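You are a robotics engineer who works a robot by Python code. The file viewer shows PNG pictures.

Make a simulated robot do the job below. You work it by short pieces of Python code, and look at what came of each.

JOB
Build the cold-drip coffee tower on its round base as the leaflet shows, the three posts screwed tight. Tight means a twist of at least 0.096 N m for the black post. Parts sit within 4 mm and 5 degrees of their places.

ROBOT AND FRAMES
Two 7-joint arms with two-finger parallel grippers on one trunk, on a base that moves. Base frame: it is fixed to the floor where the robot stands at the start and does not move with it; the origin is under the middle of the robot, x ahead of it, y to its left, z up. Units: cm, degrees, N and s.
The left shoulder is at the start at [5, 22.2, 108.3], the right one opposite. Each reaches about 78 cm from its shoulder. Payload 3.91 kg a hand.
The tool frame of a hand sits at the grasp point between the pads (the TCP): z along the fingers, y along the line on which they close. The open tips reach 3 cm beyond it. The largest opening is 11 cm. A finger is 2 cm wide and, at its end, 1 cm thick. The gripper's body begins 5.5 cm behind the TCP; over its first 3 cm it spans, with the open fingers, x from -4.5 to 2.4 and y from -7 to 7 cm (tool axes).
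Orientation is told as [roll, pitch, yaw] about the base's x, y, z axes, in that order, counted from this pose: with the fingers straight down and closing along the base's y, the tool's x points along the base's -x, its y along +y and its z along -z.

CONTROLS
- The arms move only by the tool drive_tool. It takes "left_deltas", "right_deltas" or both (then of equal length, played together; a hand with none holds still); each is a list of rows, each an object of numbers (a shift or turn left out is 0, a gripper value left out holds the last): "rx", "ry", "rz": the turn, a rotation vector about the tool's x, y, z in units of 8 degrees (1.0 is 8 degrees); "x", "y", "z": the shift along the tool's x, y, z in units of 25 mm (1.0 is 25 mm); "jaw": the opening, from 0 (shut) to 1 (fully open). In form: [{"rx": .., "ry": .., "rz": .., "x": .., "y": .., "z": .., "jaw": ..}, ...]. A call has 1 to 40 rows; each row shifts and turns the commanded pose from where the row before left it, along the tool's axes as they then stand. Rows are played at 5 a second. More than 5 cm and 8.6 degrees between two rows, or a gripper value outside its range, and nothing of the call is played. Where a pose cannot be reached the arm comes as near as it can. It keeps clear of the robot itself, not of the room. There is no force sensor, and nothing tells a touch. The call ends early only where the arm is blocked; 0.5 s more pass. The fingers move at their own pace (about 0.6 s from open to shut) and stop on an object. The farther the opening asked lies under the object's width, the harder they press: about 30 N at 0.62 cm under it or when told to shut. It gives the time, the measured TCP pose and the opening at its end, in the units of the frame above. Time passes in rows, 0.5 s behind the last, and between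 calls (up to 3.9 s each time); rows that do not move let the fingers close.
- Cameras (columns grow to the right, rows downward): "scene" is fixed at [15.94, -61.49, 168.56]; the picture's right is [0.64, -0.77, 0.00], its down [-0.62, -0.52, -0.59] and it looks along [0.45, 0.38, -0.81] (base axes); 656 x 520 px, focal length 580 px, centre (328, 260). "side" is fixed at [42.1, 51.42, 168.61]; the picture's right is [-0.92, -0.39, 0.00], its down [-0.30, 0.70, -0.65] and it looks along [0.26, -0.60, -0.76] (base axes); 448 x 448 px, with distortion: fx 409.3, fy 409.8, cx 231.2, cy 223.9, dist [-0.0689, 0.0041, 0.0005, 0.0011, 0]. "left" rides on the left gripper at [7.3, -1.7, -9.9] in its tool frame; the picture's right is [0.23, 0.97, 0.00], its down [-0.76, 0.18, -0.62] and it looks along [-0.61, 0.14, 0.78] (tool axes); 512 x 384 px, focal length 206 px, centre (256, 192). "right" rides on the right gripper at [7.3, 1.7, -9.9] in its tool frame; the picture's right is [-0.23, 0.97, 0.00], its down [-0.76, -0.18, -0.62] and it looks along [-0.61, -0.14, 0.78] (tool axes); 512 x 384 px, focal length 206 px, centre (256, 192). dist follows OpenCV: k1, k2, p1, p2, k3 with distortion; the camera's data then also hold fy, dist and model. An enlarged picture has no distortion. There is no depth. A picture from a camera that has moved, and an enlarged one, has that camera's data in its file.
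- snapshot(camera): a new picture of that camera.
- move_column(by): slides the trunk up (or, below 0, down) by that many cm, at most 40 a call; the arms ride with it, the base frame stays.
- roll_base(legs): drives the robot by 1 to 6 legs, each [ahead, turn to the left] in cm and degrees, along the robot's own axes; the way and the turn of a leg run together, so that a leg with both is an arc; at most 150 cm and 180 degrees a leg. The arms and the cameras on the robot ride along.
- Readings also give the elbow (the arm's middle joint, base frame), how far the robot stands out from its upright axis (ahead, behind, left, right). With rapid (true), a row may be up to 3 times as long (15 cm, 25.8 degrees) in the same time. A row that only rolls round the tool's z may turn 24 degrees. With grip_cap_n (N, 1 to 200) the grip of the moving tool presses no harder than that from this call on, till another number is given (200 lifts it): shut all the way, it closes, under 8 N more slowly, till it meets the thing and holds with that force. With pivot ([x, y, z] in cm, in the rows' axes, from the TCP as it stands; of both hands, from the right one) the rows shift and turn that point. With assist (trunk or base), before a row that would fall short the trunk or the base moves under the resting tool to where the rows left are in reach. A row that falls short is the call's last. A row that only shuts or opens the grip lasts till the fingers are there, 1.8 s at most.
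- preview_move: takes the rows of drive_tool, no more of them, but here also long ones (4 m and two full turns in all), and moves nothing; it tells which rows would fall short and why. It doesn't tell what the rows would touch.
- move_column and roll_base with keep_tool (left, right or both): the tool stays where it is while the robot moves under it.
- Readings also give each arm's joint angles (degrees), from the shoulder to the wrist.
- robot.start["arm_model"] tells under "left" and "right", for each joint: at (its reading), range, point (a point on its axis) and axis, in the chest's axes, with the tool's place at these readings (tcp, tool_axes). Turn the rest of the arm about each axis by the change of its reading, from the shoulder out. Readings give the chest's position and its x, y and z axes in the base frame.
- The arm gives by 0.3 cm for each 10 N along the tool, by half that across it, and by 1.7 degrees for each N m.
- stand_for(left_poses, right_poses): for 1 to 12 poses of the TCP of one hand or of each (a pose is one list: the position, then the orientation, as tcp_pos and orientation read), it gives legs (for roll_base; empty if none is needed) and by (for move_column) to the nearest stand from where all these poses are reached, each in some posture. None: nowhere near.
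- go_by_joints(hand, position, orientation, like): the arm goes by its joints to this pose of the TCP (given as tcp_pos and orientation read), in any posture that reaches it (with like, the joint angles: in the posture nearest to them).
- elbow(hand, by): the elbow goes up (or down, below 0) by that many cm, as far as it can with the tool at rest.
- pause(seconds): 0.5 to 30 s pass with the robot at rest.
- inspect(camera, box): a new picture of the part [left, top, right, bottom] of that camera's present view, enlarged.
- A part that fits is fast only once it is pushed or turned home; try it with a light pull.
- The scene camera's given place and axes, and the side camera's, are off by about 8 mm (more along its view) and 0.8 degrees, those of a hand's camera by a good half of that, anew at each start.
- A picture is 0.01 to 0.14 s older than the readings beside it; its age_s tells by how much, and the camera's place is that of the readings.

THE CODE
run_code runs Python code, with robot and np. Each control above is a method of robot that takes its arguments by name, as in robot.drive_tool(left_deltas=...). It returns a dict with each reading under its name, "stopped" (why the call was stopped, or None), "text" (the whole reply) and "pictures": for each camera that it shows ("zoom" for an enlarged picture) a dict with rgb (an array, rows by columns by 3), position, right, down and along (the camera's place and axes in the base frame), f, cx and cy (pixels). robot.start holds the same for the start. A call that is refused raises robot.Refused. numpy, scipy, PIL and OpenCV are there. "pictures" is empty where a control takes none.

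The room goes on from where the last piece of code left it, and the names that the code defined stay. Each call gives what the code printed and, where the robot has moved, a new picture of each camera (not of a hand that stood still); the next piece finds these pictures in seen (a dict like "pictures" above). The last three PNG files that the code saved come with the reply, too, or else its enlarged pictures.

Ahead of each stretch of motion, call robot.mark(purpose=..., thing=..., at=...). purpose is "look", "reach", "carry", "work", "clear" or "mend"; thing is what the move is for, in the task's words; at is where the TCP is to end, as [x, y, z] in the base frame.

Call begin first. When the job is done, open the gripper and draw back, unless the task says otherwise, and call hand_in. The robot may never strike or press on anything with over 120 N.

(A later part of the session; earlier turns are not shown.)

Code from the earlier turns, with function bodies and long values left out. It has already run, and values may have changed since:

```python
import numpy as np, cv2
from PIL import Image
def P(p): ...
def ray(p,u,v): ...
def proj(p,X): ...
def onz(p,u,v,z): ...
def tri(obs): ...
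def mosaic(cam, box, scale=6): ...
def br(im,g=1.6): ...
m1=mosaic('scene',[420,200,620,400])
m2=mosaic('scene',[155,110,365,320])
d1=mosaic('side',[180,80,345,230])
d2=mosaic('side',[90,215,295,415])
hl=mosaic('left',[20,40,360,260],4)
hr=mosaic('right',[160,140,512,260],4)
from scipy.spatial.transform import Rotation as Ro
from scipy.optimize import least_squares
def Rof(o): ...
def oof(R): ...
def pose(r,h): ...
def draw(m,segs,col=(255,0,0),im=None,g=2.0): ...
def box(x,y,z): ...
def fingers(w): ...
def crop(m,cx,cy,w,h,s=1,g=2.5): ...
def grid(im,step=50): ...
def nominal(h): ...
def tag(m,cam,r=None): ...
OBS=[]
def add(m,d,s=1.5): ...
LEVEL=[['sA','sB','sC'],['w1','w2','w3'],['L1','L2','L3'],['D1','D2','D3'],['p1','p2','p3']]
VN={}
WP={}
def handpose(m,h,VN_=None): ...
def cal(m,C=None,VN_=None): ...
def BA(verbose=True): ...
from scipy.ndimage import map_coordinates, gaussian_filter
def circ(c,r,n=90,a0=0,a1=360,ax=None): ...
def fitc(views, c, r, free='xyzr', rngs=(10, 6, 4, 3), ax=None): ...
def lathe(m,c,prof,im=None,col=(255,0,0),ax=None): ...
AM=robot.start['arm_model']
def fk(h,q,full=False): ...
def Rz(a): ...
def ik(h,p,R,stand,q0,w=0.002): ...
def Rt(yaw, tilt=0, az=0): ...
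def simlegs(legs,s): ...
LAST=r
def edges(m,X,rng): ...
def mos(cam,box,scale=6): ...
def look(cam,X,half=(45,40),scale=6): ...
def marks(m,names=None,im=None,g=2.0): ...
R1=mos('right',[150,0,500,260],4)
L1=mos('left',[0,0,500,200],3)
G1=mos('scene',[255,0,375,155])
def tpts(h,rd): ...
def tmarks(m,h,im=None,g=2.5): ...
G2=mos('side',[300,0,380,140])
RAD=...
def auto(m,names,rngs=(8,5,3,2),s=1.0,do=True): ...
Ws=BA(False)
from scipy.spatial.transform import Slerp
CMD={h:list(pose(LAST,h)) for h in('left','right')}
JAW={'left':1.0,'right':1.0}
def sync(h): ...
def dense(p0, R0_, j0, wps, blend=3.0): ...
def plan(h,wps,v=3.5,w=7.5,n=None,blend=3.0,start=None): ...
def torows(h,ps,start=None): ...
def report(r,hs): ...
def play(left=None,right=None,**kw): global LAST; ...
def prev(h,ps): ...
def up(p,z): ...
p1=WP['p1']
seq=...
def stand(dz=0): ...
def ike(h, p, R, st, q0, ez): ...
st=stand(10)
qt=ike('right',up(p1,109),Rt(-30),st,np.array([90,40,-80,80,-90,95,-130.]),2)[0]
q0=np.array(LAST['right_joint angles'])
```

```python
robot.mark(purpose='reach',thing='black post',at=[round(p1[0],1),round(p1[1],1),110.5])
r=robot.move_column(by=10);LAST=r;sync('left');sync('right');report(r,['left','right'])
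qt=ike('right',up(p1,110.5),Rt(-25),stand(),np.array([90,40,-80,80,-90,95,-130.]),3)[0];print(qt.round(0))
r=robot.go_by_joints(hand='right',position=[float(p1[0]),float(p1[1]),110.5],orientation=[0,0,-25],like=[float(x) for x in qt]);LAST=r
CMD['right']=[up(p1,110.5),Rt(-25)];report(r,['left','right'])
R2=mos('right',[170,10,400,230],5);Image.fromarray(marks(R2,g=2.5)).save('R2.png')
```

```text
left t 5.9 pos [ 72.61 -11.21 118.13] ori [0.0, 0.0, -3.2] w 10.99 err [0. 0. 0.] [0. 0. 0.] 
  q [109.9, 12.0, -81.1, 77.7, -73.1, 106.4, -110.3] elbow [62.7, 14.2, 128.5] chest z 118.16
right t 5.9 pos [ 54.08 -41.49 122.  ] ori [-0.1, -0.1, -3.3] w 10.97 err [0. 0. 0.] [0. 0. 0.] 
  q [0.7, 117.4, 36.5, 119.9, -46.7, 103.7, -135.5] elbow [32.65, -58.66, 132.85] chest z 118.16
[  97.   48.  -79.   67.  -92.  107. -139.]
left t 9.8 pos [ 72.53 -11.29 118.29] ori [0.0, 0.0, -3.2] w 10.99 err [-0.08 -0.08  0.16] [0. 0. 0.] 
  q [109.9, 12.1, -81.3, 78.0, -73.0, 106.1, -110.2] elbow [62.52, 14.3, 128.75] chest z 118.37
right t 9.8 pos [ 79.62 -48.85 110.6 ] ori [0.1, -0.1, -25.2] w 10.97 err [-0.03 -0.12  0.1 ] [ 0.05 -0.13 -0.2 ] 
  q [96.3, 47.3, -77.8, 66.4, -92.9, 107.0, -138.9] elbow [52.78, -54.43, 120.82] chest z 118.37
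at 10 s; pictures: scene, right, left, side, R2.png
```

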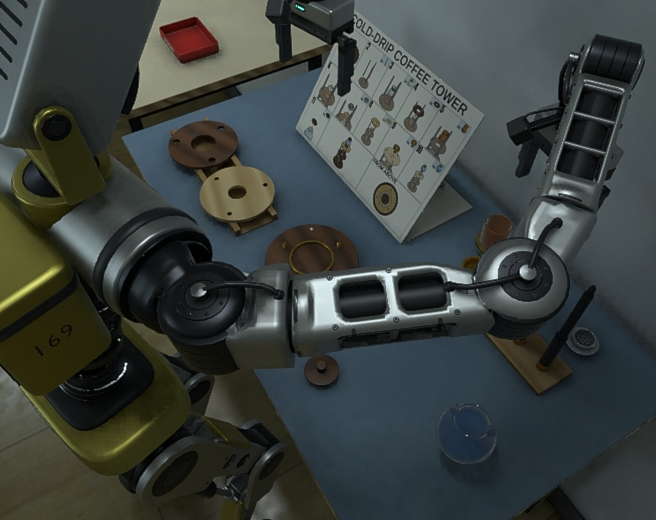

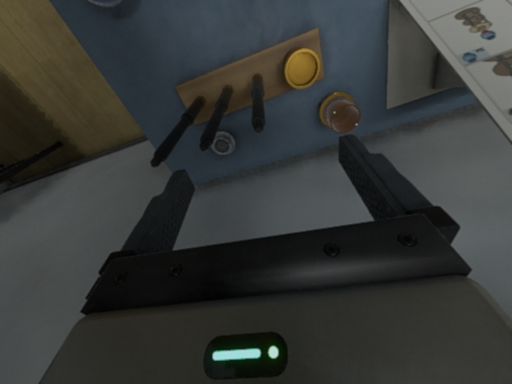

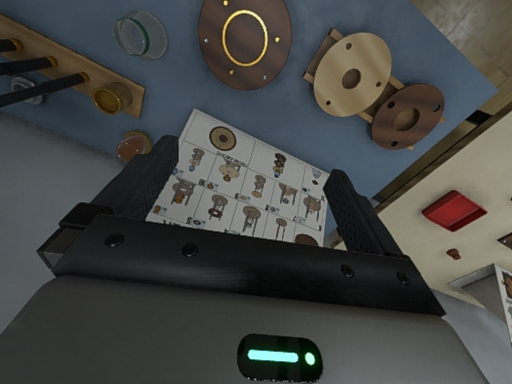

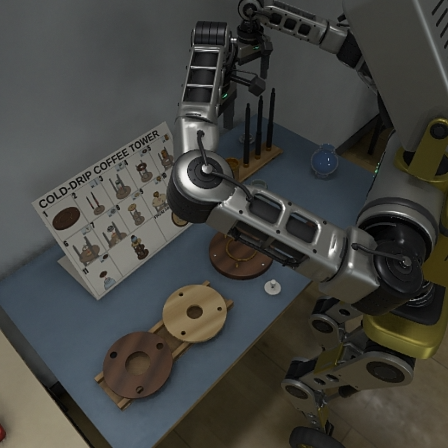

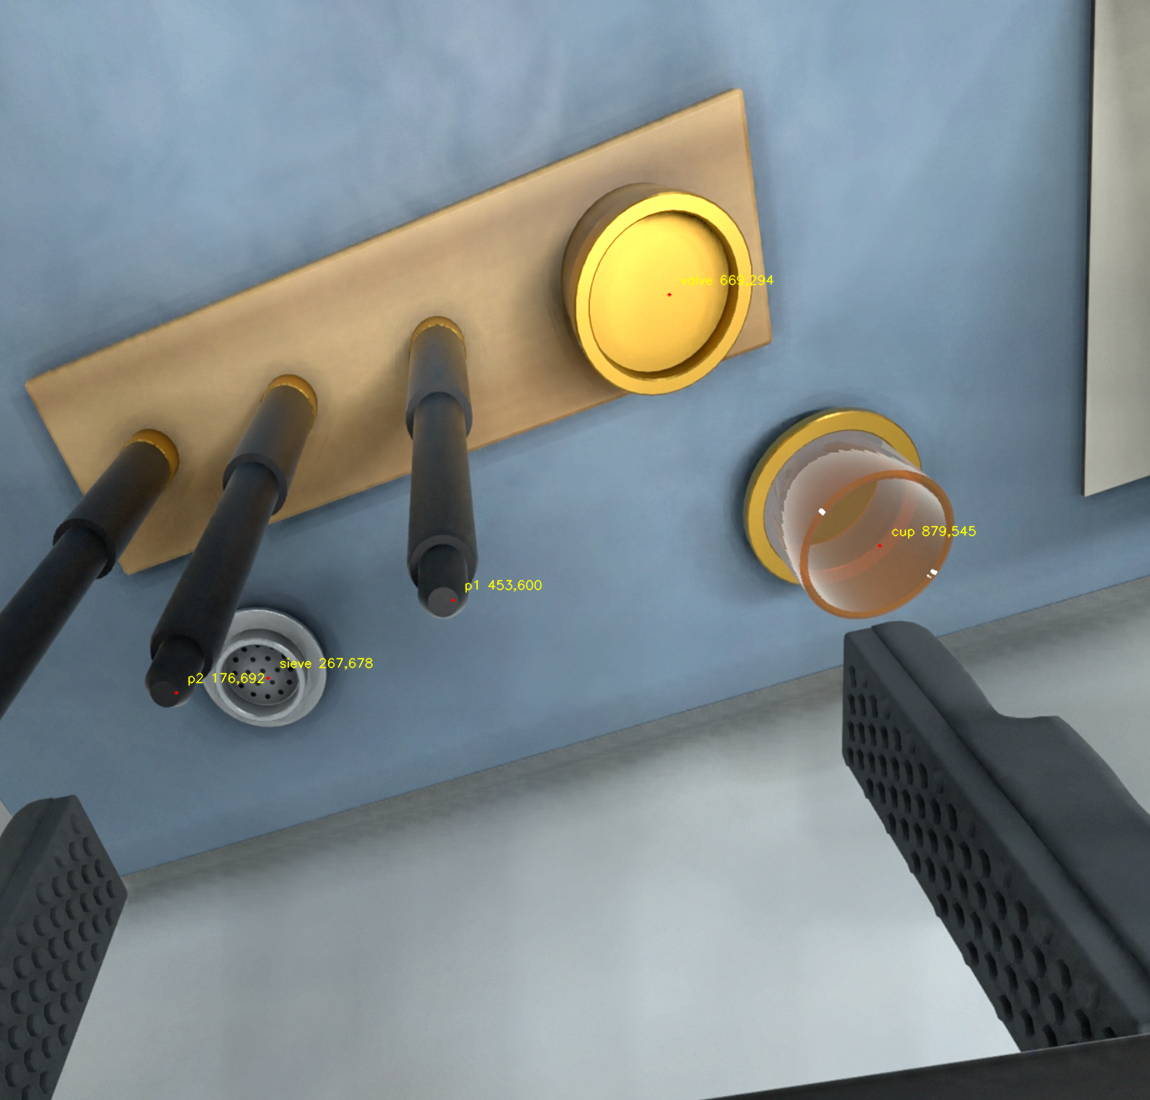

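```python
RAD.update({'cup':(2.68,2.47),'sieve':(2.1,1.87)})
add(R2,{'p1':(443,602),'p2':(164,694)},1.5)
auto(R2,['valve','cup'],rngs=(8,5,3,2)); auto(R2,['sieve'],rngs=(4,3,2))
OBS[:]=[o for o in OBS if not(o[1] in('cup','sieve') and o[0]['cam'] in('scene','side'))]
auto(m1,['cup','sieve'],rngs=(3,2));auto(d1,['cup'],rngs=(3,2))
L2=mos('left',[0,0,500,200],3); auto(L2,['ring','Lc','Dc','L1','L2','L3','D2','D3','valve'],rngs=(5,3,2))
Ws=BA()
for n in('p1','p2','p3','sA','sB','sC','cup','sieve','valve'): print(n,WP[n].round(2),Ws[n].round(2))
print(VN[('right',R2['vid'])].round(2))
G2=mos('side',[215,20,295,125]);G1=mos('scene',[265,0,365,105])
a=tmarks(G1,'left');b=tmarks(G2,'right');Image.fromarray(np.hstack([a,b])).save('G.png')
```

```text
right valve [-0.07 -0.2 ] 0.76 124 | right cup [-0.03 -0.14] 0.5 194 | 
right sieve [-0.05 -0.  ] 0.94 136 | 
scene cup [-0.01  0.02] 0.5 197 | scene sieve [-0.02  0.05] 0.97 134 | 
side cup [0.03 0.04] 0.47 178 | 
left ring [-0.06  0.08] 0.57 200 | left Lc [-0.07  0.09] 0.12 200 | left Dc [-0.08  0.13] 0.09 195 | left L1 [-0.08  0.11] 0.12 100 | left L2 [-0.07  0.1 ] 0.24 100 | left L3 [-0.07  0.09] 0.04 100 | left D2 [-0.06  0.13] 0.36 100 | left D3 [-0.07  0.13] 0.46 100 | left valve [0.02 0.1 ] 0.73 187 | 
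rms 0.4 []
scene [ 0.16  0.67 -0.65  0.99  0.29 -0.03] [0.11 0.12 0.14 0.08 0.08 0.06]
side [-0.14 -0.15 -0.26  0.54 -0.06  0.01] [0.15 0.16 0.2  0.09 0.09 0.07]
left [ 0.32 -0.08 -0.06 -0.23 -0.49  0.22] [0.04 0.02 0.09 0.09 0.08 0.07]
right [ 0.43 -0.12 -0.1  -0.34 -0.2   0.05] [0.04 0.02 0.09 0.09 0.07 0.07]
{'tip': array([0.96, 0.04, 3.  ]), 'so': array([ 2.29,  4.57, -6.31]), 'si': array([ 2.29,  2.5 , -6.31]), 'fs': array([ 0.54,  1.71, -4.77])}
p1 [ 79.57 -48.78 101.32] [0.07 0.06 0.11]
p2 [ 77.56 -54.45 101.32] [0.06 0.06 0.11]
p3 [ 75.55 -60.06 101.31] [0.08 0.07 0.11]
sA [66.12 -8.57 78.98] [0.07 0.06 0.12]
sB [ 73.12 -16.68  78.99] [0.08 0.06 0.12]
sC [ 62.54 -18.66  78.98] [0.07 0.06 0.12]
cup [ 93.59 -39.68  83.29] [0.09 0.06 0.14]
sieve [ 85.3  -63.19  77.3 ] [0.11 0.08 0.16]
valve [ 82.05 -41.65  83.  ] [0.07 0.06 0.12]
[ 0.03  0.09 -0.01  0.02 -0.01  0.02]
at 10 s; pictures: G.png
```

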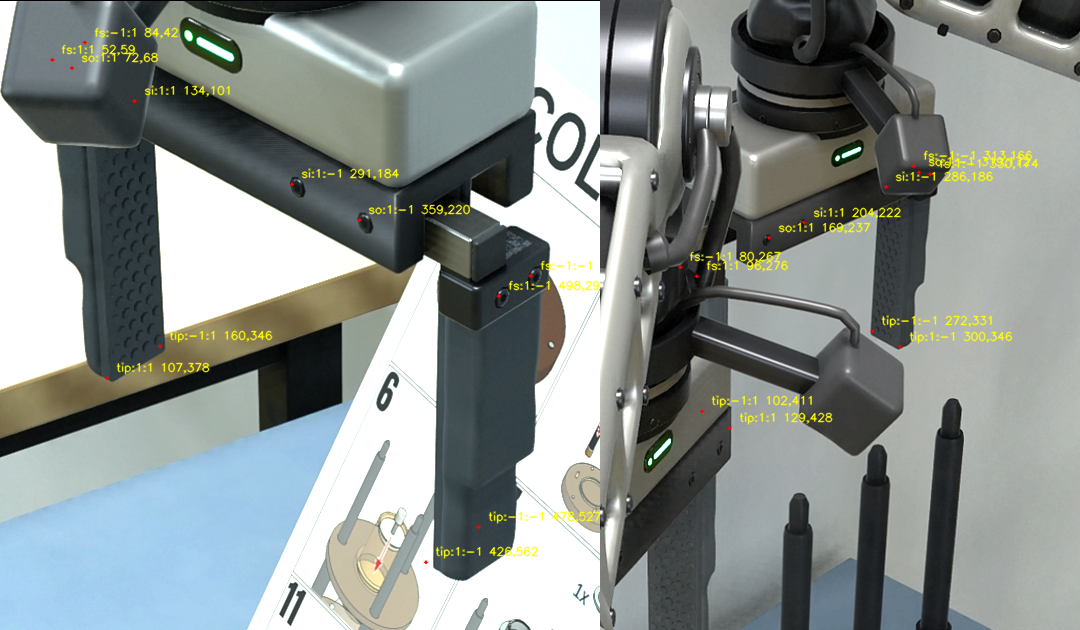

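```python
add(G1,{'T:left:si:1:-1':(297,187),'T:left:so:1:-1':(365,223),'T:left:fs:1:-1':(502,298),'T:left:fs:-1:-1':(535,277),'T:left:tip:1:1':(109,381),'T:left:tip:-1:1':(163,348)},2)
add(G2,{'T:right:so:1:1':(167,239),'T:right:tip:1:-1':(300,348)},2)
Ws=BA(False)
p1=WP['p1'].copy();print(p1)
def pol(a,r=1): return np.array([r*np.cos(np.radians(a)),r*np.sin(np.radians(a)),0])
CMD['left']=[np.array([72.57,-11.26,118.25]),Rt(-3.2)]
gp=up(WP['Dc']+pol(55.5,5.37),98)
pl=plan('left',[([76,10,112],Rt(70),None,12),(gp,Rt(145.5),0.66)],w=8.0)
pr=plan('right',[(up(p1,105.5),Rt(-25),0.4),(up(p1,98.0),Rt(-25),0.4)],n=len(pl)-4)
print(len(pl));prev('left',pl)
robot.mark(purpose='reach',thing='black post',at=up(p1,98).round(1).tolist())
r=play(left=pl,right=pr)
R3=mos('right',[190,60,340,260],5)
im=lathe(R3,p1-[0,0,24.4],[(1.05,0),(1.05,10.5),(.78,10.5),(.78,22.6),(.5,22.6),(.3,24.4)]);Image.fromarray(im).save('R3.png')
```

```text
[ 79.56139784 -48.76325332 101.35619918]
21
every row is in reach
left t 14.6 pos [79.31 30.23 97.76] ori [0.3, 0.0, 145.6] w 7.29 err [ 0.08  0.14 -0.24] [-0.25  0.17  0.1 ] 
  q [100.5, 63.0, -108.5, 77.6, -83.2, 82.2, -18.0] elbow [51.6, 36.5, 120.7] chest z 118.41
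right t 14.6 pos [ 79.62 -48.8   98.06] ori [0.0, -0.1, -25.2] w 4.38 err [ 0.06 -0.04  0.06] [-0.04 -0.09 -0.2 ] 
  q [82.6, 50.3, -80.3, 71.3, -95.9, 92.2, -137.6] elbow [51.55, -55.8, 116.1] chest z 118.41
at 15 s; pictures: scene, right, left, side, R3.png
```

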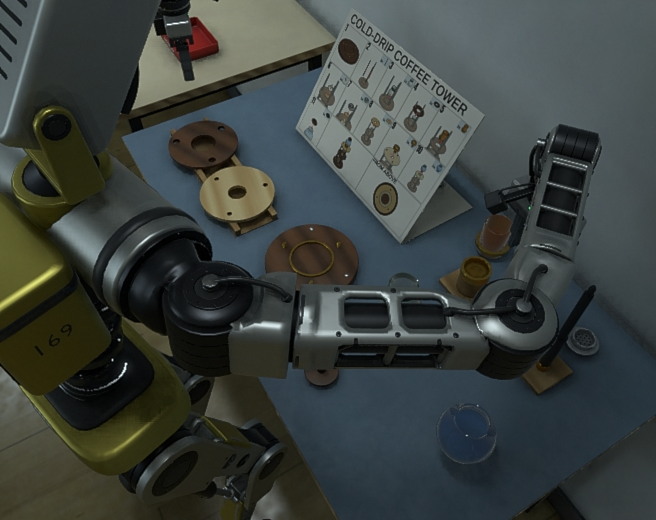

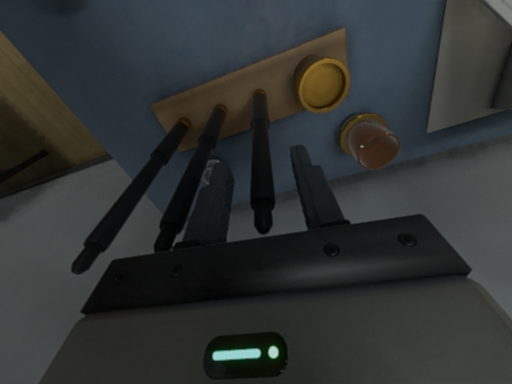

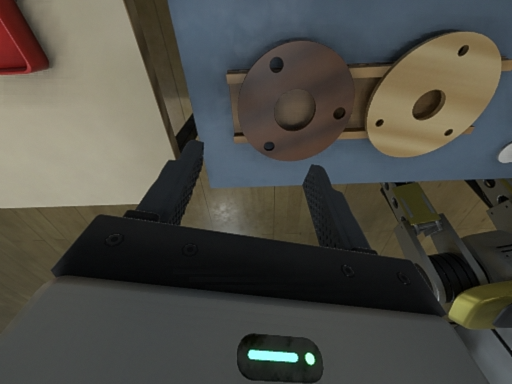

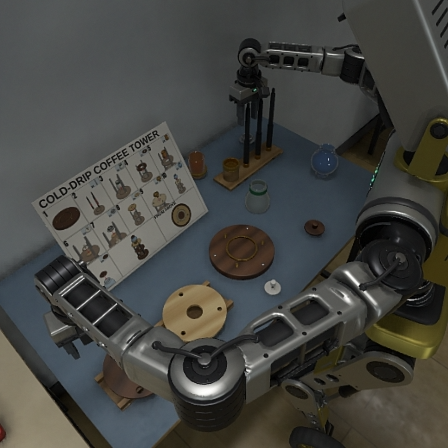

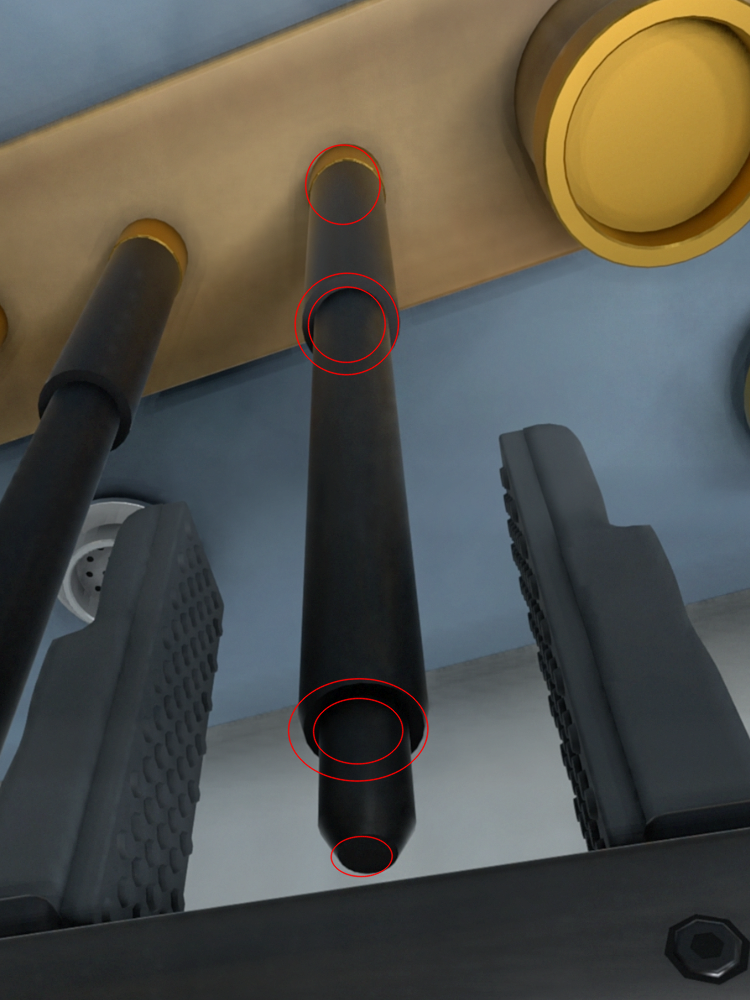

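```python
add(R3,{'p1':(366,854)},3)
L3=mos('left',[200,10,512,180],4); auto(L3,['Lc','Dc','L1','L2','L3','D1','D2','D3'],rngs=(8,5,3,2))
Ws=BA()
for n in('p1','p2','p3','sA','sB','sC'): print(n,WP[n].round(2),Ws[n].round(2))
print(VN[('right',R3['vid'])].round(2),VN[('left',R3['vid'])].round(2))
def grip(h,j,hold=0,**kw):
    global LAST
    r=robot.drive_tool(**{h+'_deltas':[{'jaw':j}]+[{'x':0.0}]*hold},**kw);LAST=r;JAW[h]=j;report(r,[h]);return r
robot.mark(purpose='reach',thing='black post',at=up(p1,98).round(1).tolist())
grip('right',0.0)
sA=WP['sA'].copy()
pr=plan('right',[(up(p1,107.5),Rt(-25),None,4),(up([71,-22],107),Rt(35),None,8),(up(sA,104),Rt(60),None,1.5),(up(sA,101.3),Rt(60))])
prev('right',pr)
robot.mark(purpose='carry',thing='black post',at=up(sA,101.3).round(1).tolist())
r=play(right=pr)
def postviews(X,nm='pv'):
    a=look('right',X,(40,40));b=look('side',np.array(X)+[0,0,1],(25,40));c=look('scene',np.array(X)+[0,0,1],(30,40))
    return a,b,c
a,b,c=postviews(sA)
Image.fromarray(np.hstack([marks(m,['sA','sB','sC','w1','w2','w3']) for m in(a,b,c)])).save('pv.png')
```

```text
left Lc [0.02 0.08] 0.24 200 | left Dc [-0.01  0.11] 0.38 188 | left L1 [0.   0.09] 0.05 100 | left L2 [0.03 0.1 ] 0.22 100 | left L3 [0.02 0.05] 0.07 100 | left D1 [-0.02  0.09] 0.25 86 | left D2 [-0.04  0.14] 0.4 100 | left D3 [-0.   0.1] 0.31 98 | 
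rms 0.39 []
scene [ 0.18  0.64 -0.63  1.    0.26 -0.06] [0.09 0.09 0.12 0.06 0.05 0.05]
side [-0.17 -0.1  -0.18  0.53 -0.07 -0.02] [0.14 0.13 0.15 0.08 0.08 0.05]
left [ 0.33 -0.09 -0.08 -0.24 -0.45  0.25] [0.04 0.02 0.08 0.08 0.06 0.06]
right [ 0.45 -0.12 -0.12 -0.35 -0.17  0.03] [0.04 0.02 0.08 0.08 0.06 0.06]
{'tip': array([0.96, 0.05, 3.  ]), 'so': array([ 2.28,  4.59, -6.31]), 'si': array([ 2.29,  2.51, -6.32]), 'fs': array([ 0.55,  1.71, -4.79])}
p1 [ 79.58 -48.74 101.33] [0.05 0.05 0.1 ]
p2 [ 77.57 -54.42 101.34] [0.06 0.05 0.1 ]
p3 [ 75.57 -60.03 101.33] [0.07 0.06 0.1 ]
sA [66.11 -8.52 79.  ] [0.05 0.04 0.1 ]
sB [ 73.11 -16.63  79.  ] [0.05 0.05 0.1 ]
sC [ 62.53 -18.62  79.  ] [0.05 0.05 0.1 ]
[-0.01 -0.01  0.    0.   -0.    0.  ] [ 0.   -0.02 -0.01 -0.   -0.01 -0.07]
right t 15.2 pos [ 79.62 -48.79  98.07] ori [0.0, -0.1, -25.2] w 1.4 err [ 0.06 -0.03  0.07] [-0.04 -0.09 -0.2 ] 
  q [82.7, 50.3, -80.3, 71.3, -95.9, 92.2, -137.6] elbow [51.55, -55.8, 116.1] chest z 118.41
every row is in reach
right t 19.2 pos [ 66.33  -8.34 101.64] ori [0.1, 0.0, 60.0] w 1.4 err [0.22 0.18 0.34] [0.05 0.09 0.  ] 
  q [88.1, 8.3, -83.4, 96.9, -91.0, 96.5, -154.7] elbow [61.76, -36.68, 117.31] chest z 118.04
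at 19 s; pictures: scene, right, side, pv.png
```

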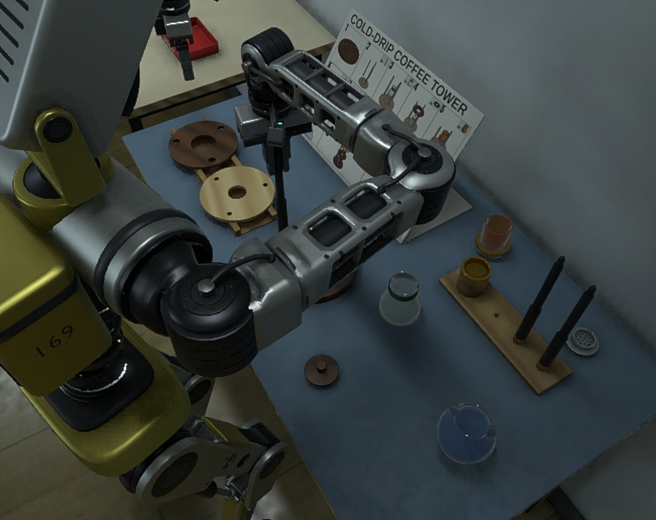

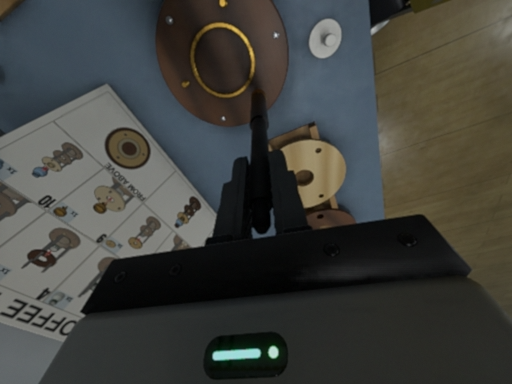

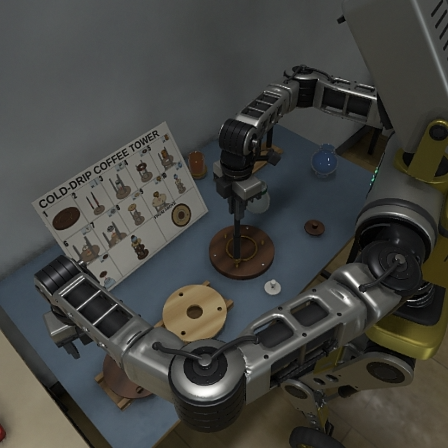

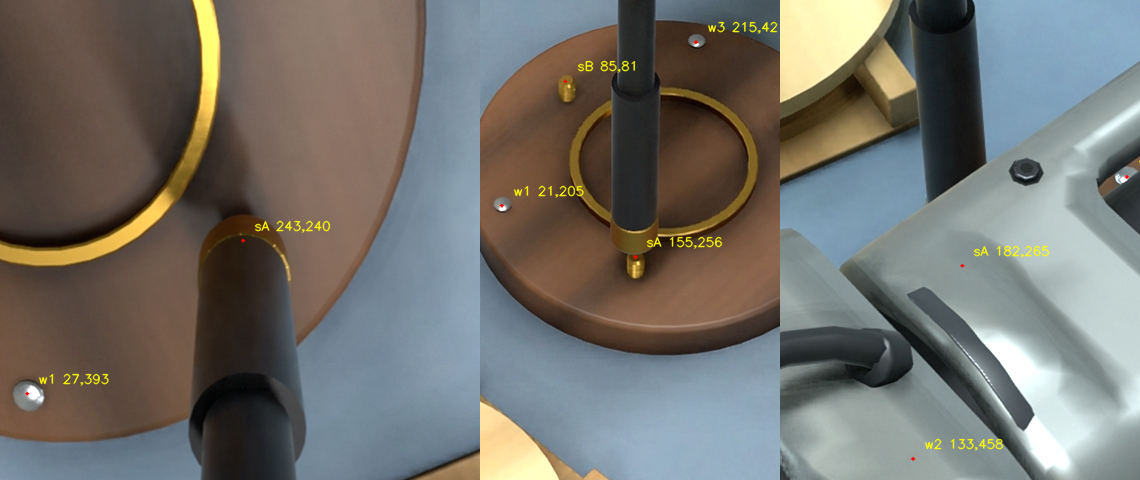

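```python
def blob(m,n,rad=14):
    u,v=proj(cal(m),WP[n])[0]; g=m['rgb'][...,2].astype(float)
    for _ in range(3):
        yy,xx=np.mgrid[:g.shape[0],:g.shape[1]];k=(xx-u)**2+(yy-v)**2<(rad*1.6)**2
        rgb=m['rgb'].astype(float);w=((rgb[...,2]/(rgb[...,0]+1))>0.92)&k
        if w.sum()<20: return None
        u,v=xx[w].mean(),yy[w].mean()
    return u,v
def sil(q,b,d,r,z0,z1,n=60):
    X=b+np.linspace(z0,z1,n)[:,None]*d; out=[]
    v=q['position']-X; v-= (v@d)[:,None]*d; L=np.linalg.norm(v,axis=1)[:,None]; v/=L; s=np.cross(d,v)
    c=r/L;sn=np.sqrt(1-c*c)
    return [X+r*(c*v+sg*sn*s) for sg in(1,-1)]
def arc(q,b,d,r,half=70,n=50):
    v=q['position']-b;v-=(v@d)*d;v/=np.linalg.norm(v);s=np.cross(d,v);a=np.radians(np.linspace(-half,half,n))[:,None]
    return b+r*(np.cos(a)*v+np.sin(a)*s)
def prep(m):
    if '_g' not in m: m['_g']=[gaussian_filter(np.sqrt(m['rgb'][...,i].astype(np.float32)),1.2) for i in range(3)]
    return cal(m)
def fitmodel(model,x0,views,rngs=(10,6,3,2),prior=None):
    x=np.array(x0,float);qs=[prep(m) for m in views]
    for rng in rngs:
        E=[[edges(q,X,rng) for X in model(q,x)] for q in qs]
        def res(y):
            r=[(((proj(q,X)-e)*n).sum(1))[ok] for q,Eq in zip(qs,E) for X,(e,n,ok) in zip(model(q,y),Eq)]
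            if prior is not None: r.append((y-x0)/prior)
            return np.concatenate(r)
        s=least_squares(res,x,loss='cauchy',f_scale=1.0,x_scale=0.05);x=s.x
    return x,round(float(np.median(np.abs(s.fun))),2),len(s.fun)
def showmodel(model,x,views,fn='pv.png',extra=None):
    ims=[draw(cal(m),model(cal(m),x)+(extra or []),g=2.5) for m in views];H=max(i.shape[0] for i in ims)
    Image.fromarray(np.hstack([np.pad(i,((0,H-i.shape[0]),(0,0),(0,0))) for i in ims])).save(fn)
PRD=[1.0,0.72]
def postmodel(q,x):
    b=x[:3];d=np.array([x[3]/20,x[4]/20,1.]);d/=np.linalg.norm(d)
    o=sil(q,b,d,PRD[0],0.2,10.2)+[arc(q,b,d,PRD[0])]
    o+=sil(q,b,d,PRD[1],12.5,17 if q['cam']!='right' else 17.5,40)
    return o
def basecal(show=False):
    m=mos('right',[140,0,380,200],6) 
    return m
RB=mos('right',[150,0,360,200],6)
auto(RB,['ring'],rngs=(8,5,3,2));auto(RB,['L3'],rngs=(8,5,3,2))
for n in('w1','w2','w3'):
    uv=blob(RB,n);print(n,np.round(uv,1),proj(cal(RB),WP[n]).round(1));add(RB,{n:uv},1.5)
Ws=BA();print(VN[('right',RB['vid'])].round(2),WP['sA'])
SB=mos('side',[215,195,265,270]);SC=mos('scene',[260,165,305,245])
p,R=handpose(RB,'right')
x,e,n=fitmodel(postmodel,[p[0],p[1],p[2]-21.1,0,0],[RB,SB,SC]);print(x.round(2),e,n,'tcp',p.round(2))
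showmodel(postmodel,x,[crop(RB,660,750,350,700),SB,SC],extra=[circ(WP['sA'],0.4),circ(up(WP['sA'],77.8),0.4)])
```

```text
right ring [-0.01  0.09] 0.41 170 | 
right L3 [0.01 0.09] 0.08 100 | 
w1 [436.6 713.4] [[434.8 711.2]]
w2 [754.2 209.5] [[751.9 207. ]]
w3 [115.1 120.3] [[114.1 118.7]]
rms 0.39 []
scene [ 0.18  0.64 -0.63  1.01  0.25 -0.05] [0.09 0.09 0.12 0.06 0.05 0.05]
side [-0.15 -0.09 -0.16  0.52 -0.06 -0.02] [0.14 0.13 0.15 0.08 0.08 0.05]
left [ 0.34 -0.09 -0.08 -0.24 -0.45  0.25] [0.04 0.02 0.08 0.07 0.06 0.05]
right [ 0.45 -0.12 -0.13 -0.33 -0.17  0.04] [0.04 0.02 0.08 0.08 0.06 0.06]
{'tip': array([0.96, 0.06, 3.01]), 'so': array([ 2.29,  4.59, -6.32]), 'si': array([ 2.29,  2.51, -6.32]), 'fs': array([ 0.55,  1.71, -4.79])}
[ 0.   -0.03 -0.02 -0.02 -0.    0.01] [66.10293888 -8.51300773 79.01353939]
[ 6.619e+01 -8.520e+00  8.049e+01  5.000e-02  2.000e-02] 0.7 662 tcp [ 66.33  -8.37 101.62]
at 19 s; pictures: pv.png
```

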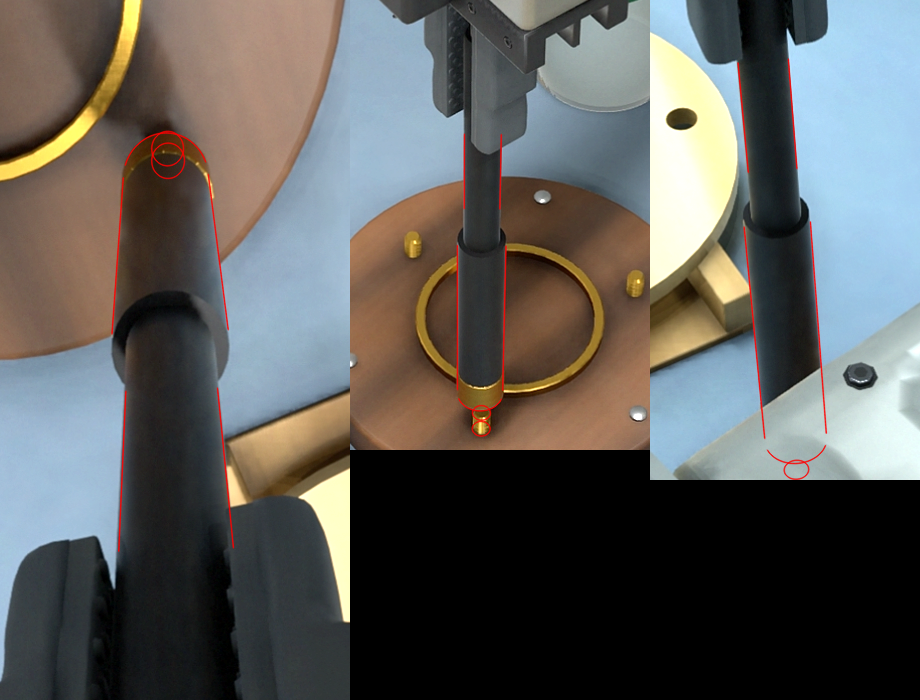

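```python
G2=crop(mos('side',[210,165,280,230]),210,195,420,390,2);G1=crop(mos('scene',[230,100,320,185]),270,255,540,510,1.5)
def rot_ov(m):
    p,R=handpose(m,'right');w=m['rd']['right_width']
    im=draw(cal(m),[s@R.T+p for s in fingers(w)]+[np.array([[0,0,-5],[0,0,25.]])@R.T+p],g=2.5)
    return tmarks(m,'right',im)
a=rot_ov(G2);b=rot_ov(G1);H=max(a.shape[0],b.shape[0])
Image.fromarray(np.hstack([np.pad(i,((0,H-i.shape[0]),(0,0),(0,0))) for i in(a,b)])).save('G.png')
```

```text
at 19 s; pictures: G.png
```

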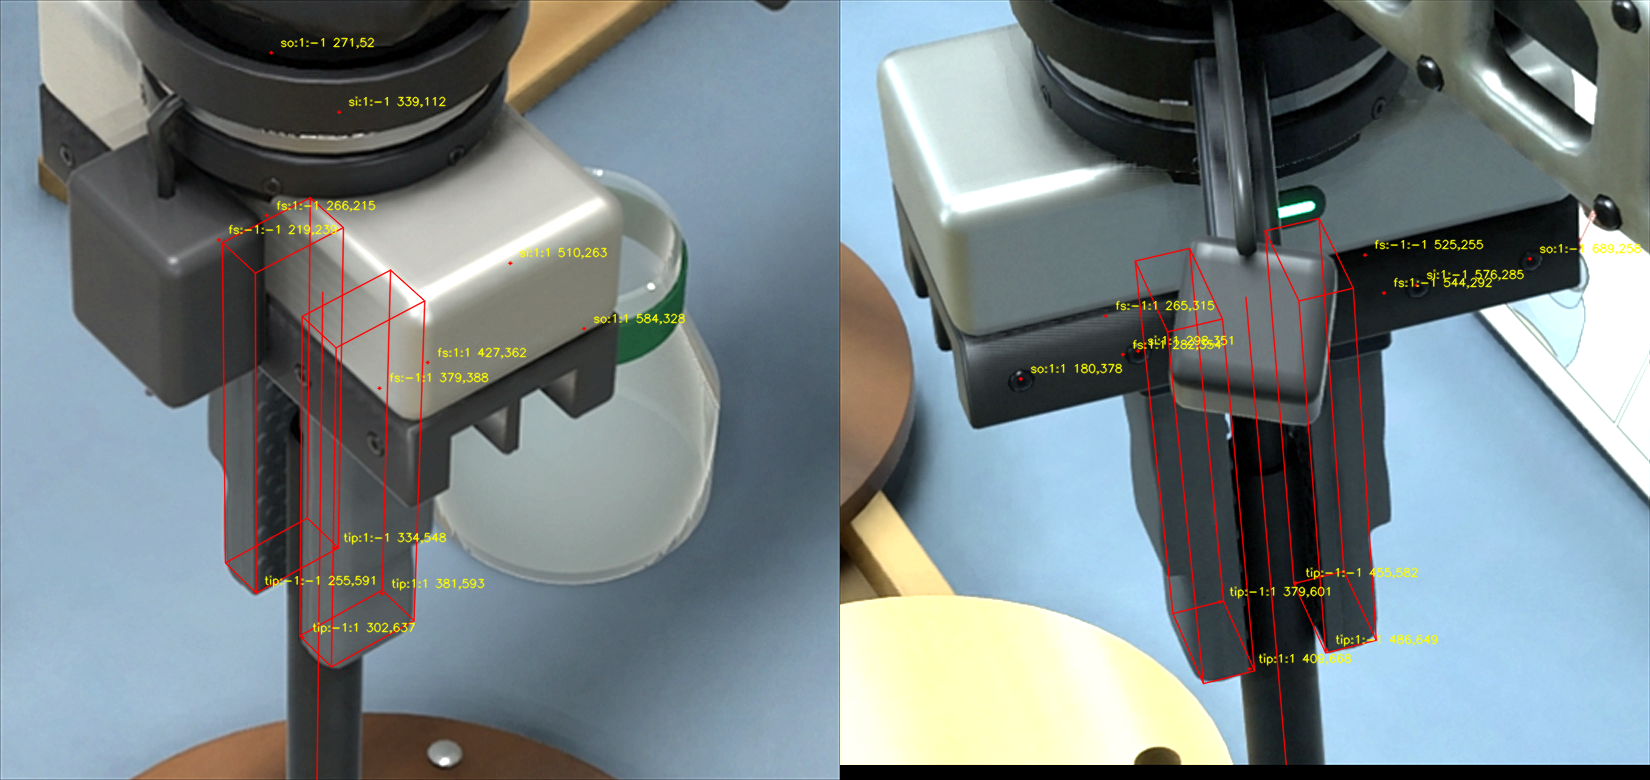

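```python
def rel(h,d,R=None,j=None): return (CMD[h][0]+np.array(d,float),R,j)
robot.mark(purpose='carry',thing='black post',at=(CMD['right'][0]+[-.09,0,-1.75]).round(1).tolist())
r=play(right=plan('right',[rel('right',[-.09,0.01,-0.8]),rel('right',[-.09,0.01,-1.75])],n=6))
def postnow(stud,zguess,show=True,scene=True):
    S=WP[stud]
    RB=look('right',S+[0,0,4],(42,60));SB=look('side',S+[0,0,6],(25,45));vs=[RB,SB]
    if scene: vs.append(look('scene',S+[0,0,10],(25,45)))
    p,R=pose(LAST,'right')
    x,e,n=fitmodel(postmodel,[S[0],S[1],zguess,0,0],vs)
    # height from the side camera's view of the foot
    f=lambda q,y:[arc(q,np.array([x[0],x[1],y[0]]),np.array([0,0,1.]),1.0,50),arc(q,np.array([x[0],x[1],y[0]+1.4]),np.array([0,0,1.]),1.0,50)]
    z=fitmodel(f,[x[2]],[SB],rngs=(5,3,2))
    print('foot-stud',(x[:2]-S[:2]).round(2),'z',x[2].round(2),z[0].round(2),'lean/20cm',x[3:].round(2),'res',e,'tcp-stud',(p-S)[:2].round(2),'tcp z - foot',round(p[2]-z[0][0],2))
    if show:
        SZ=look('side',S,(16,16));SZ=crop(SZ,96,96,192,192,3.5)
        ims=[draw(cal(m),postmodel(cal(m),x),g=2.5) for m in vs]+[draw(cal(SZ),[arc(cal(SZ),up(S,77.8),np.array([0,0,1.]),1.0,90)],g=3)];H=max(i.shape[0] for i in ims)
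        Image.fromarray(np.hstack([np.pad(i,((0,H-i.shape[0]),(0,0),(0,0))) for i in ims])).save('pv.png')
    return x,z[0][0]
x,z=postnow('sA',78.75)
```

```text
right t 20.7 pos [66.07 -8.55 99.53] ori [0.0, 0.0, 59.8] w 1.4 err [ 0.05 -0.04 -0.02] [ 0.   0.  -0.2] 
  q [86.2, 8.8, -85.2, 97.7, -93.1, 94.7, -154.5] elbow [61.77, -37.18, 116.22] chest z 118.04
foot-stud [0.04 0.02] z 78.73 [78.79] lean/20cm [-0.08 -0.15] res 0.69 tcp-stud [-0.03 -0.04] tcp z - foot 20.74
at 21 s; pictures: scene, right, side, pv.png
```

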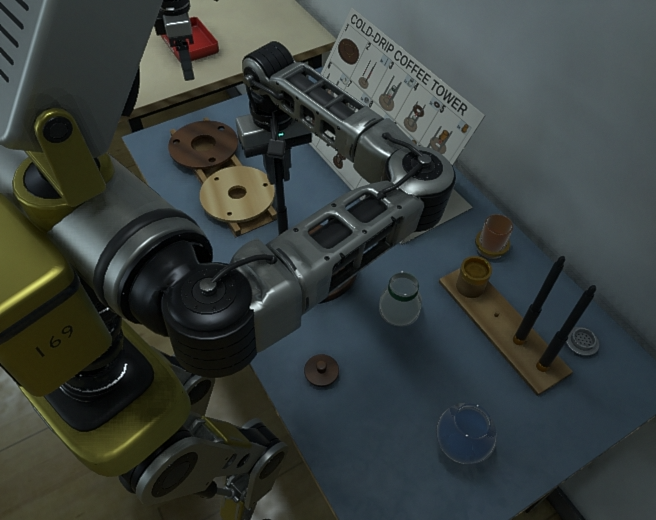

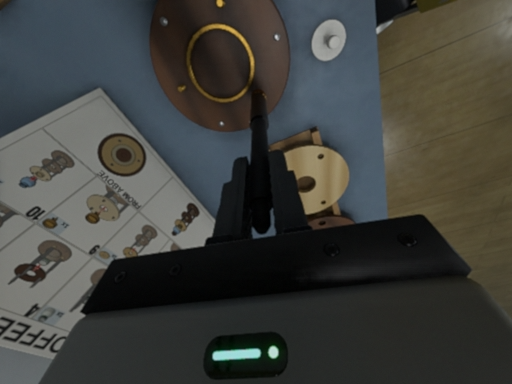

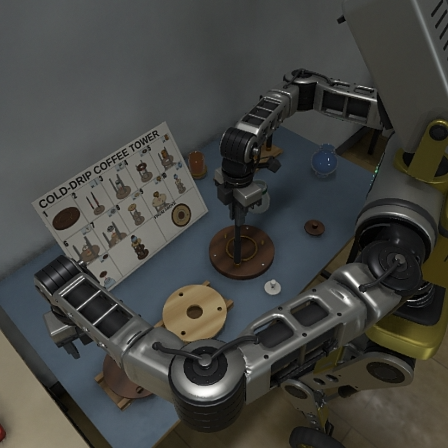

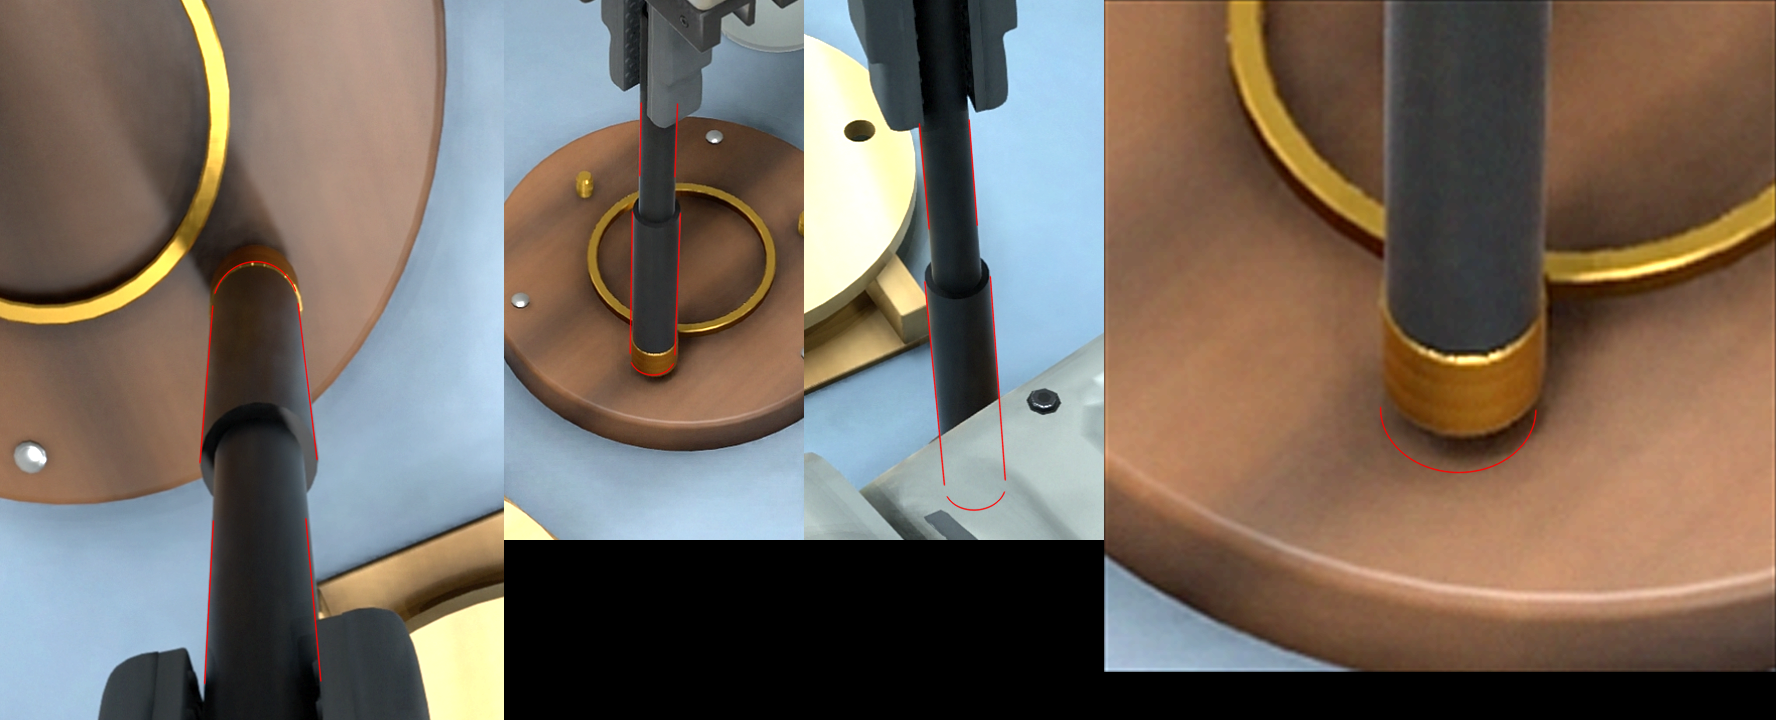

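```python
def footz(stud,show=False):
    S=WP[stud];m=look('side',S,(16,16));q=cal(m);v=q['position']-S;v[2]=0;v/=np.linalg.norm(v);s=np.cross([0,0,1],v)
    zs=np.arange(77.0,83,0.01);prof=0
    for a in np.radians(np.linspace(-25,25,9)):
        uv=proj(q,np.array([up(S+1.0*(v*np.cos(a)+s*np.sin(a)),z) for z in zs]))
        prof=prof+np.stack([map_coordinates(m['rgb'][...,i].astype(float),[uv[:,1],uv[:,0]],order=1) for i in range(3)],1)
    f=(prof[:,0]-prof[:,2])/9;k=np.where(f>0.5*np.percentile(f,95))[0][-1]
    return round(zs[k],2)
print('brass top',footz('sA'))
robot.mark(purpose='work',thing='black post',at=(CMD['right'][0]+[0,0,-.3]).round(1).tolist())
r=play(right=plan('right',[rel('right',[0,0,-0.3])],n=2))
print('brass top',footz('sA'))
```

```text
brass top 80.35
right t 21.3 pos [66.2  -8.48 99.29] ori [0.0, 0.0, 60.1] w 1.4 err [0.18 0.03 0.04] [0.  0.  0.1] 
  q [86.0, 8.7, -85.3, 97.6, -93.3, 94.5, -154.6] elbow [61.94, -37.12, 116.19] chest z 118.05
brass top 80.08
at 21 s; pictures: scene, side, 518_zoom.png, 521_zoom.png
```

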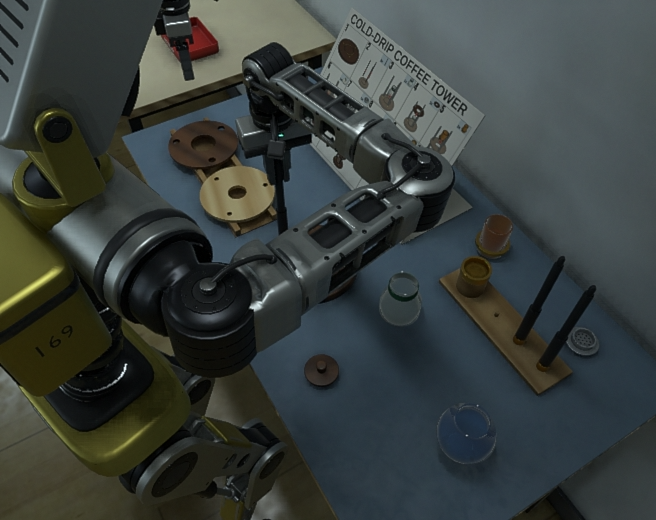

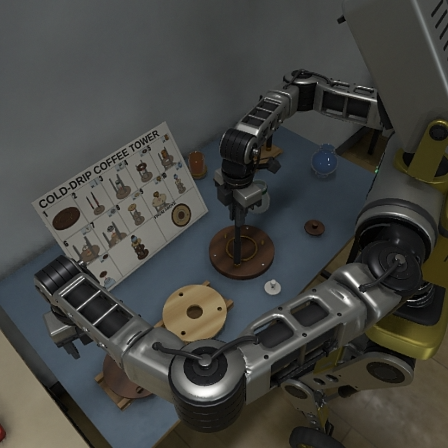

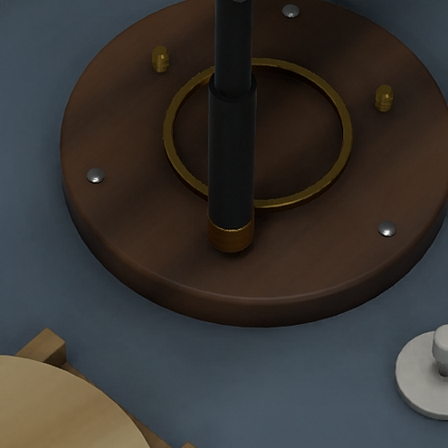

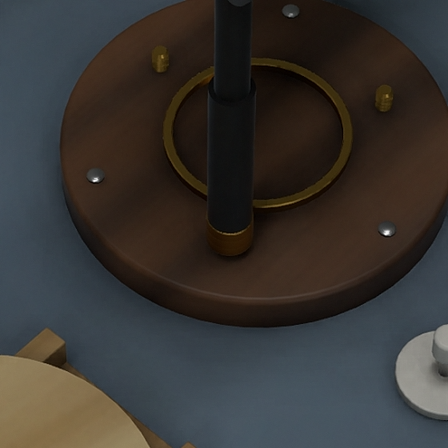

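```python
def zoomfoot(stud,fn='pv.png'):
    S=WP[stud];SZ=look('side',S,(16,16));SZ=crop(SZ,96,96,120,120,4)
    Image.fromarray(draw(cal(SZ),[arc(cal(SZ),up(S,77.8),np.array([0,0,1.]),1.0,90)],g=3)).save(fn)
r=play(right=plan('right',[rel('right',[0,0,-0.3])],n=2))
print('brass top',footz('sA'));zoomfoot('sA')
```

```text
right t 21.9 pos [66.19 -8.49 99.29] ori [0.0, -0.1, 60.1] w 1.4 err [0.17 0.02 0.34] [ 0.09 -0.05  0.1 ] 
  q [86.0, 8.8, -85.3, 97.7, -93.4, 94.5, -154.6] elbow [61.94, -37.12, 116.19] chest z 118.06
brass top 80.08
at 22 s; pictures: scene, side, pv.png
```

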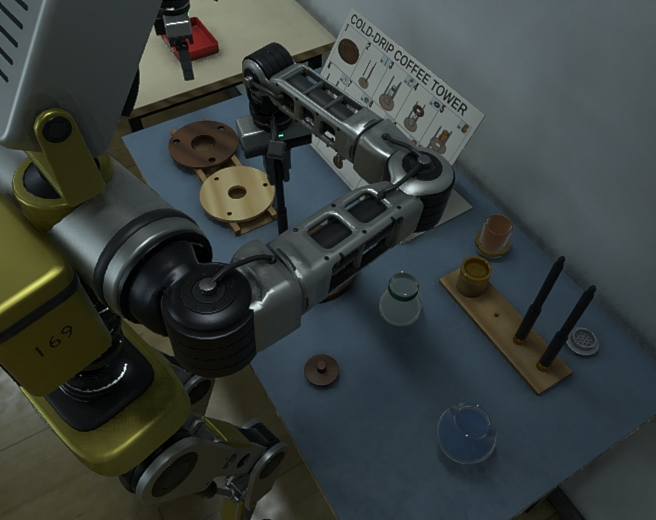

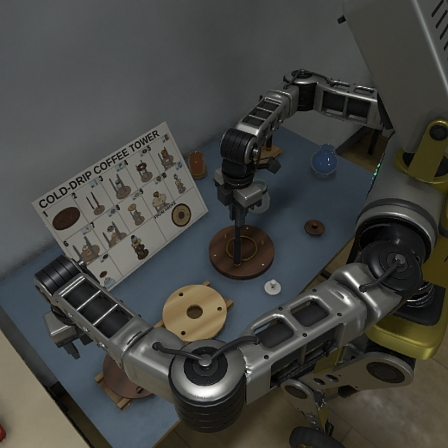

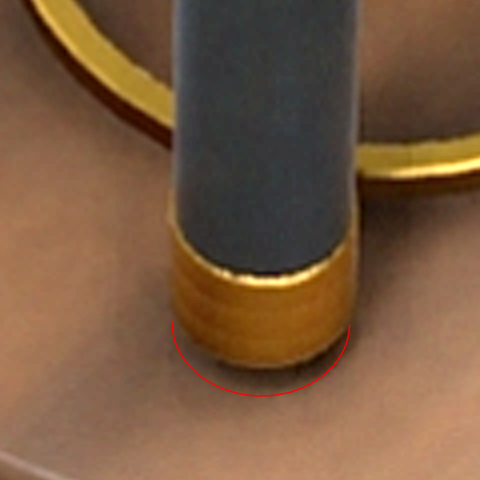

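```python
def turn(h,deg,ecc=(0,0),shift=(0,0,0),step=22.5,jaw=None,start=None):
    # deg>0 is clockwise from above; about the vertical through the tool point ecc
    p,R=start or CMD[h];e=np.array([ecc[0],ecc[1],0]);c=p+R@e;N=int(np.ceil(abs(deg)/step+0.9))
    sp=np.ones(N);sp[0]=sp[-1]=0.55;s=np.cumsum(sp)/sp.sum();out=[]
    for t in s:
        Q=Rz(-deg*t)@R;sh=np.array(shift,float)*[min(1,t*4),min(1,t*4),t]
        out.append((c+sh-Q@e,Q,JAW[h] if jaw is None else jaw))
    return out
robot.mark(purpose='work',thing='black post',at=CMD['right'][0].round(1).tolist())
r=play(right=turn('right',315,(0.15,0),(0.02,0.08,-0.05)),rapid=True)
print('brass top',footz('sA'));x,z=postnow('sA',78.1)
```

```text
right t 25.4 pos [65.98 -8.38 99.3 ] ori [0.1, 0.0, 105.3] w 1.4 err [0.05 0.04 0.4 ] [-0.03  0.1   0.3 ] 
  q [78.9, 7.6, -78.3, 97.6, -99.7, 101.5, 159.4] elbow [61.7, -36.4, 113.08] chest z 118.19
brass top 79.97
foot-stud [-0.1  0. ] z 78.01 [77.97] lean/20cm [ 0.02 -0.13] res 0.56 tcp-stud [-0.12  0.13] tcp z - foot 21.33
at 25 s; pictures: scene, right, side, pv.png
```

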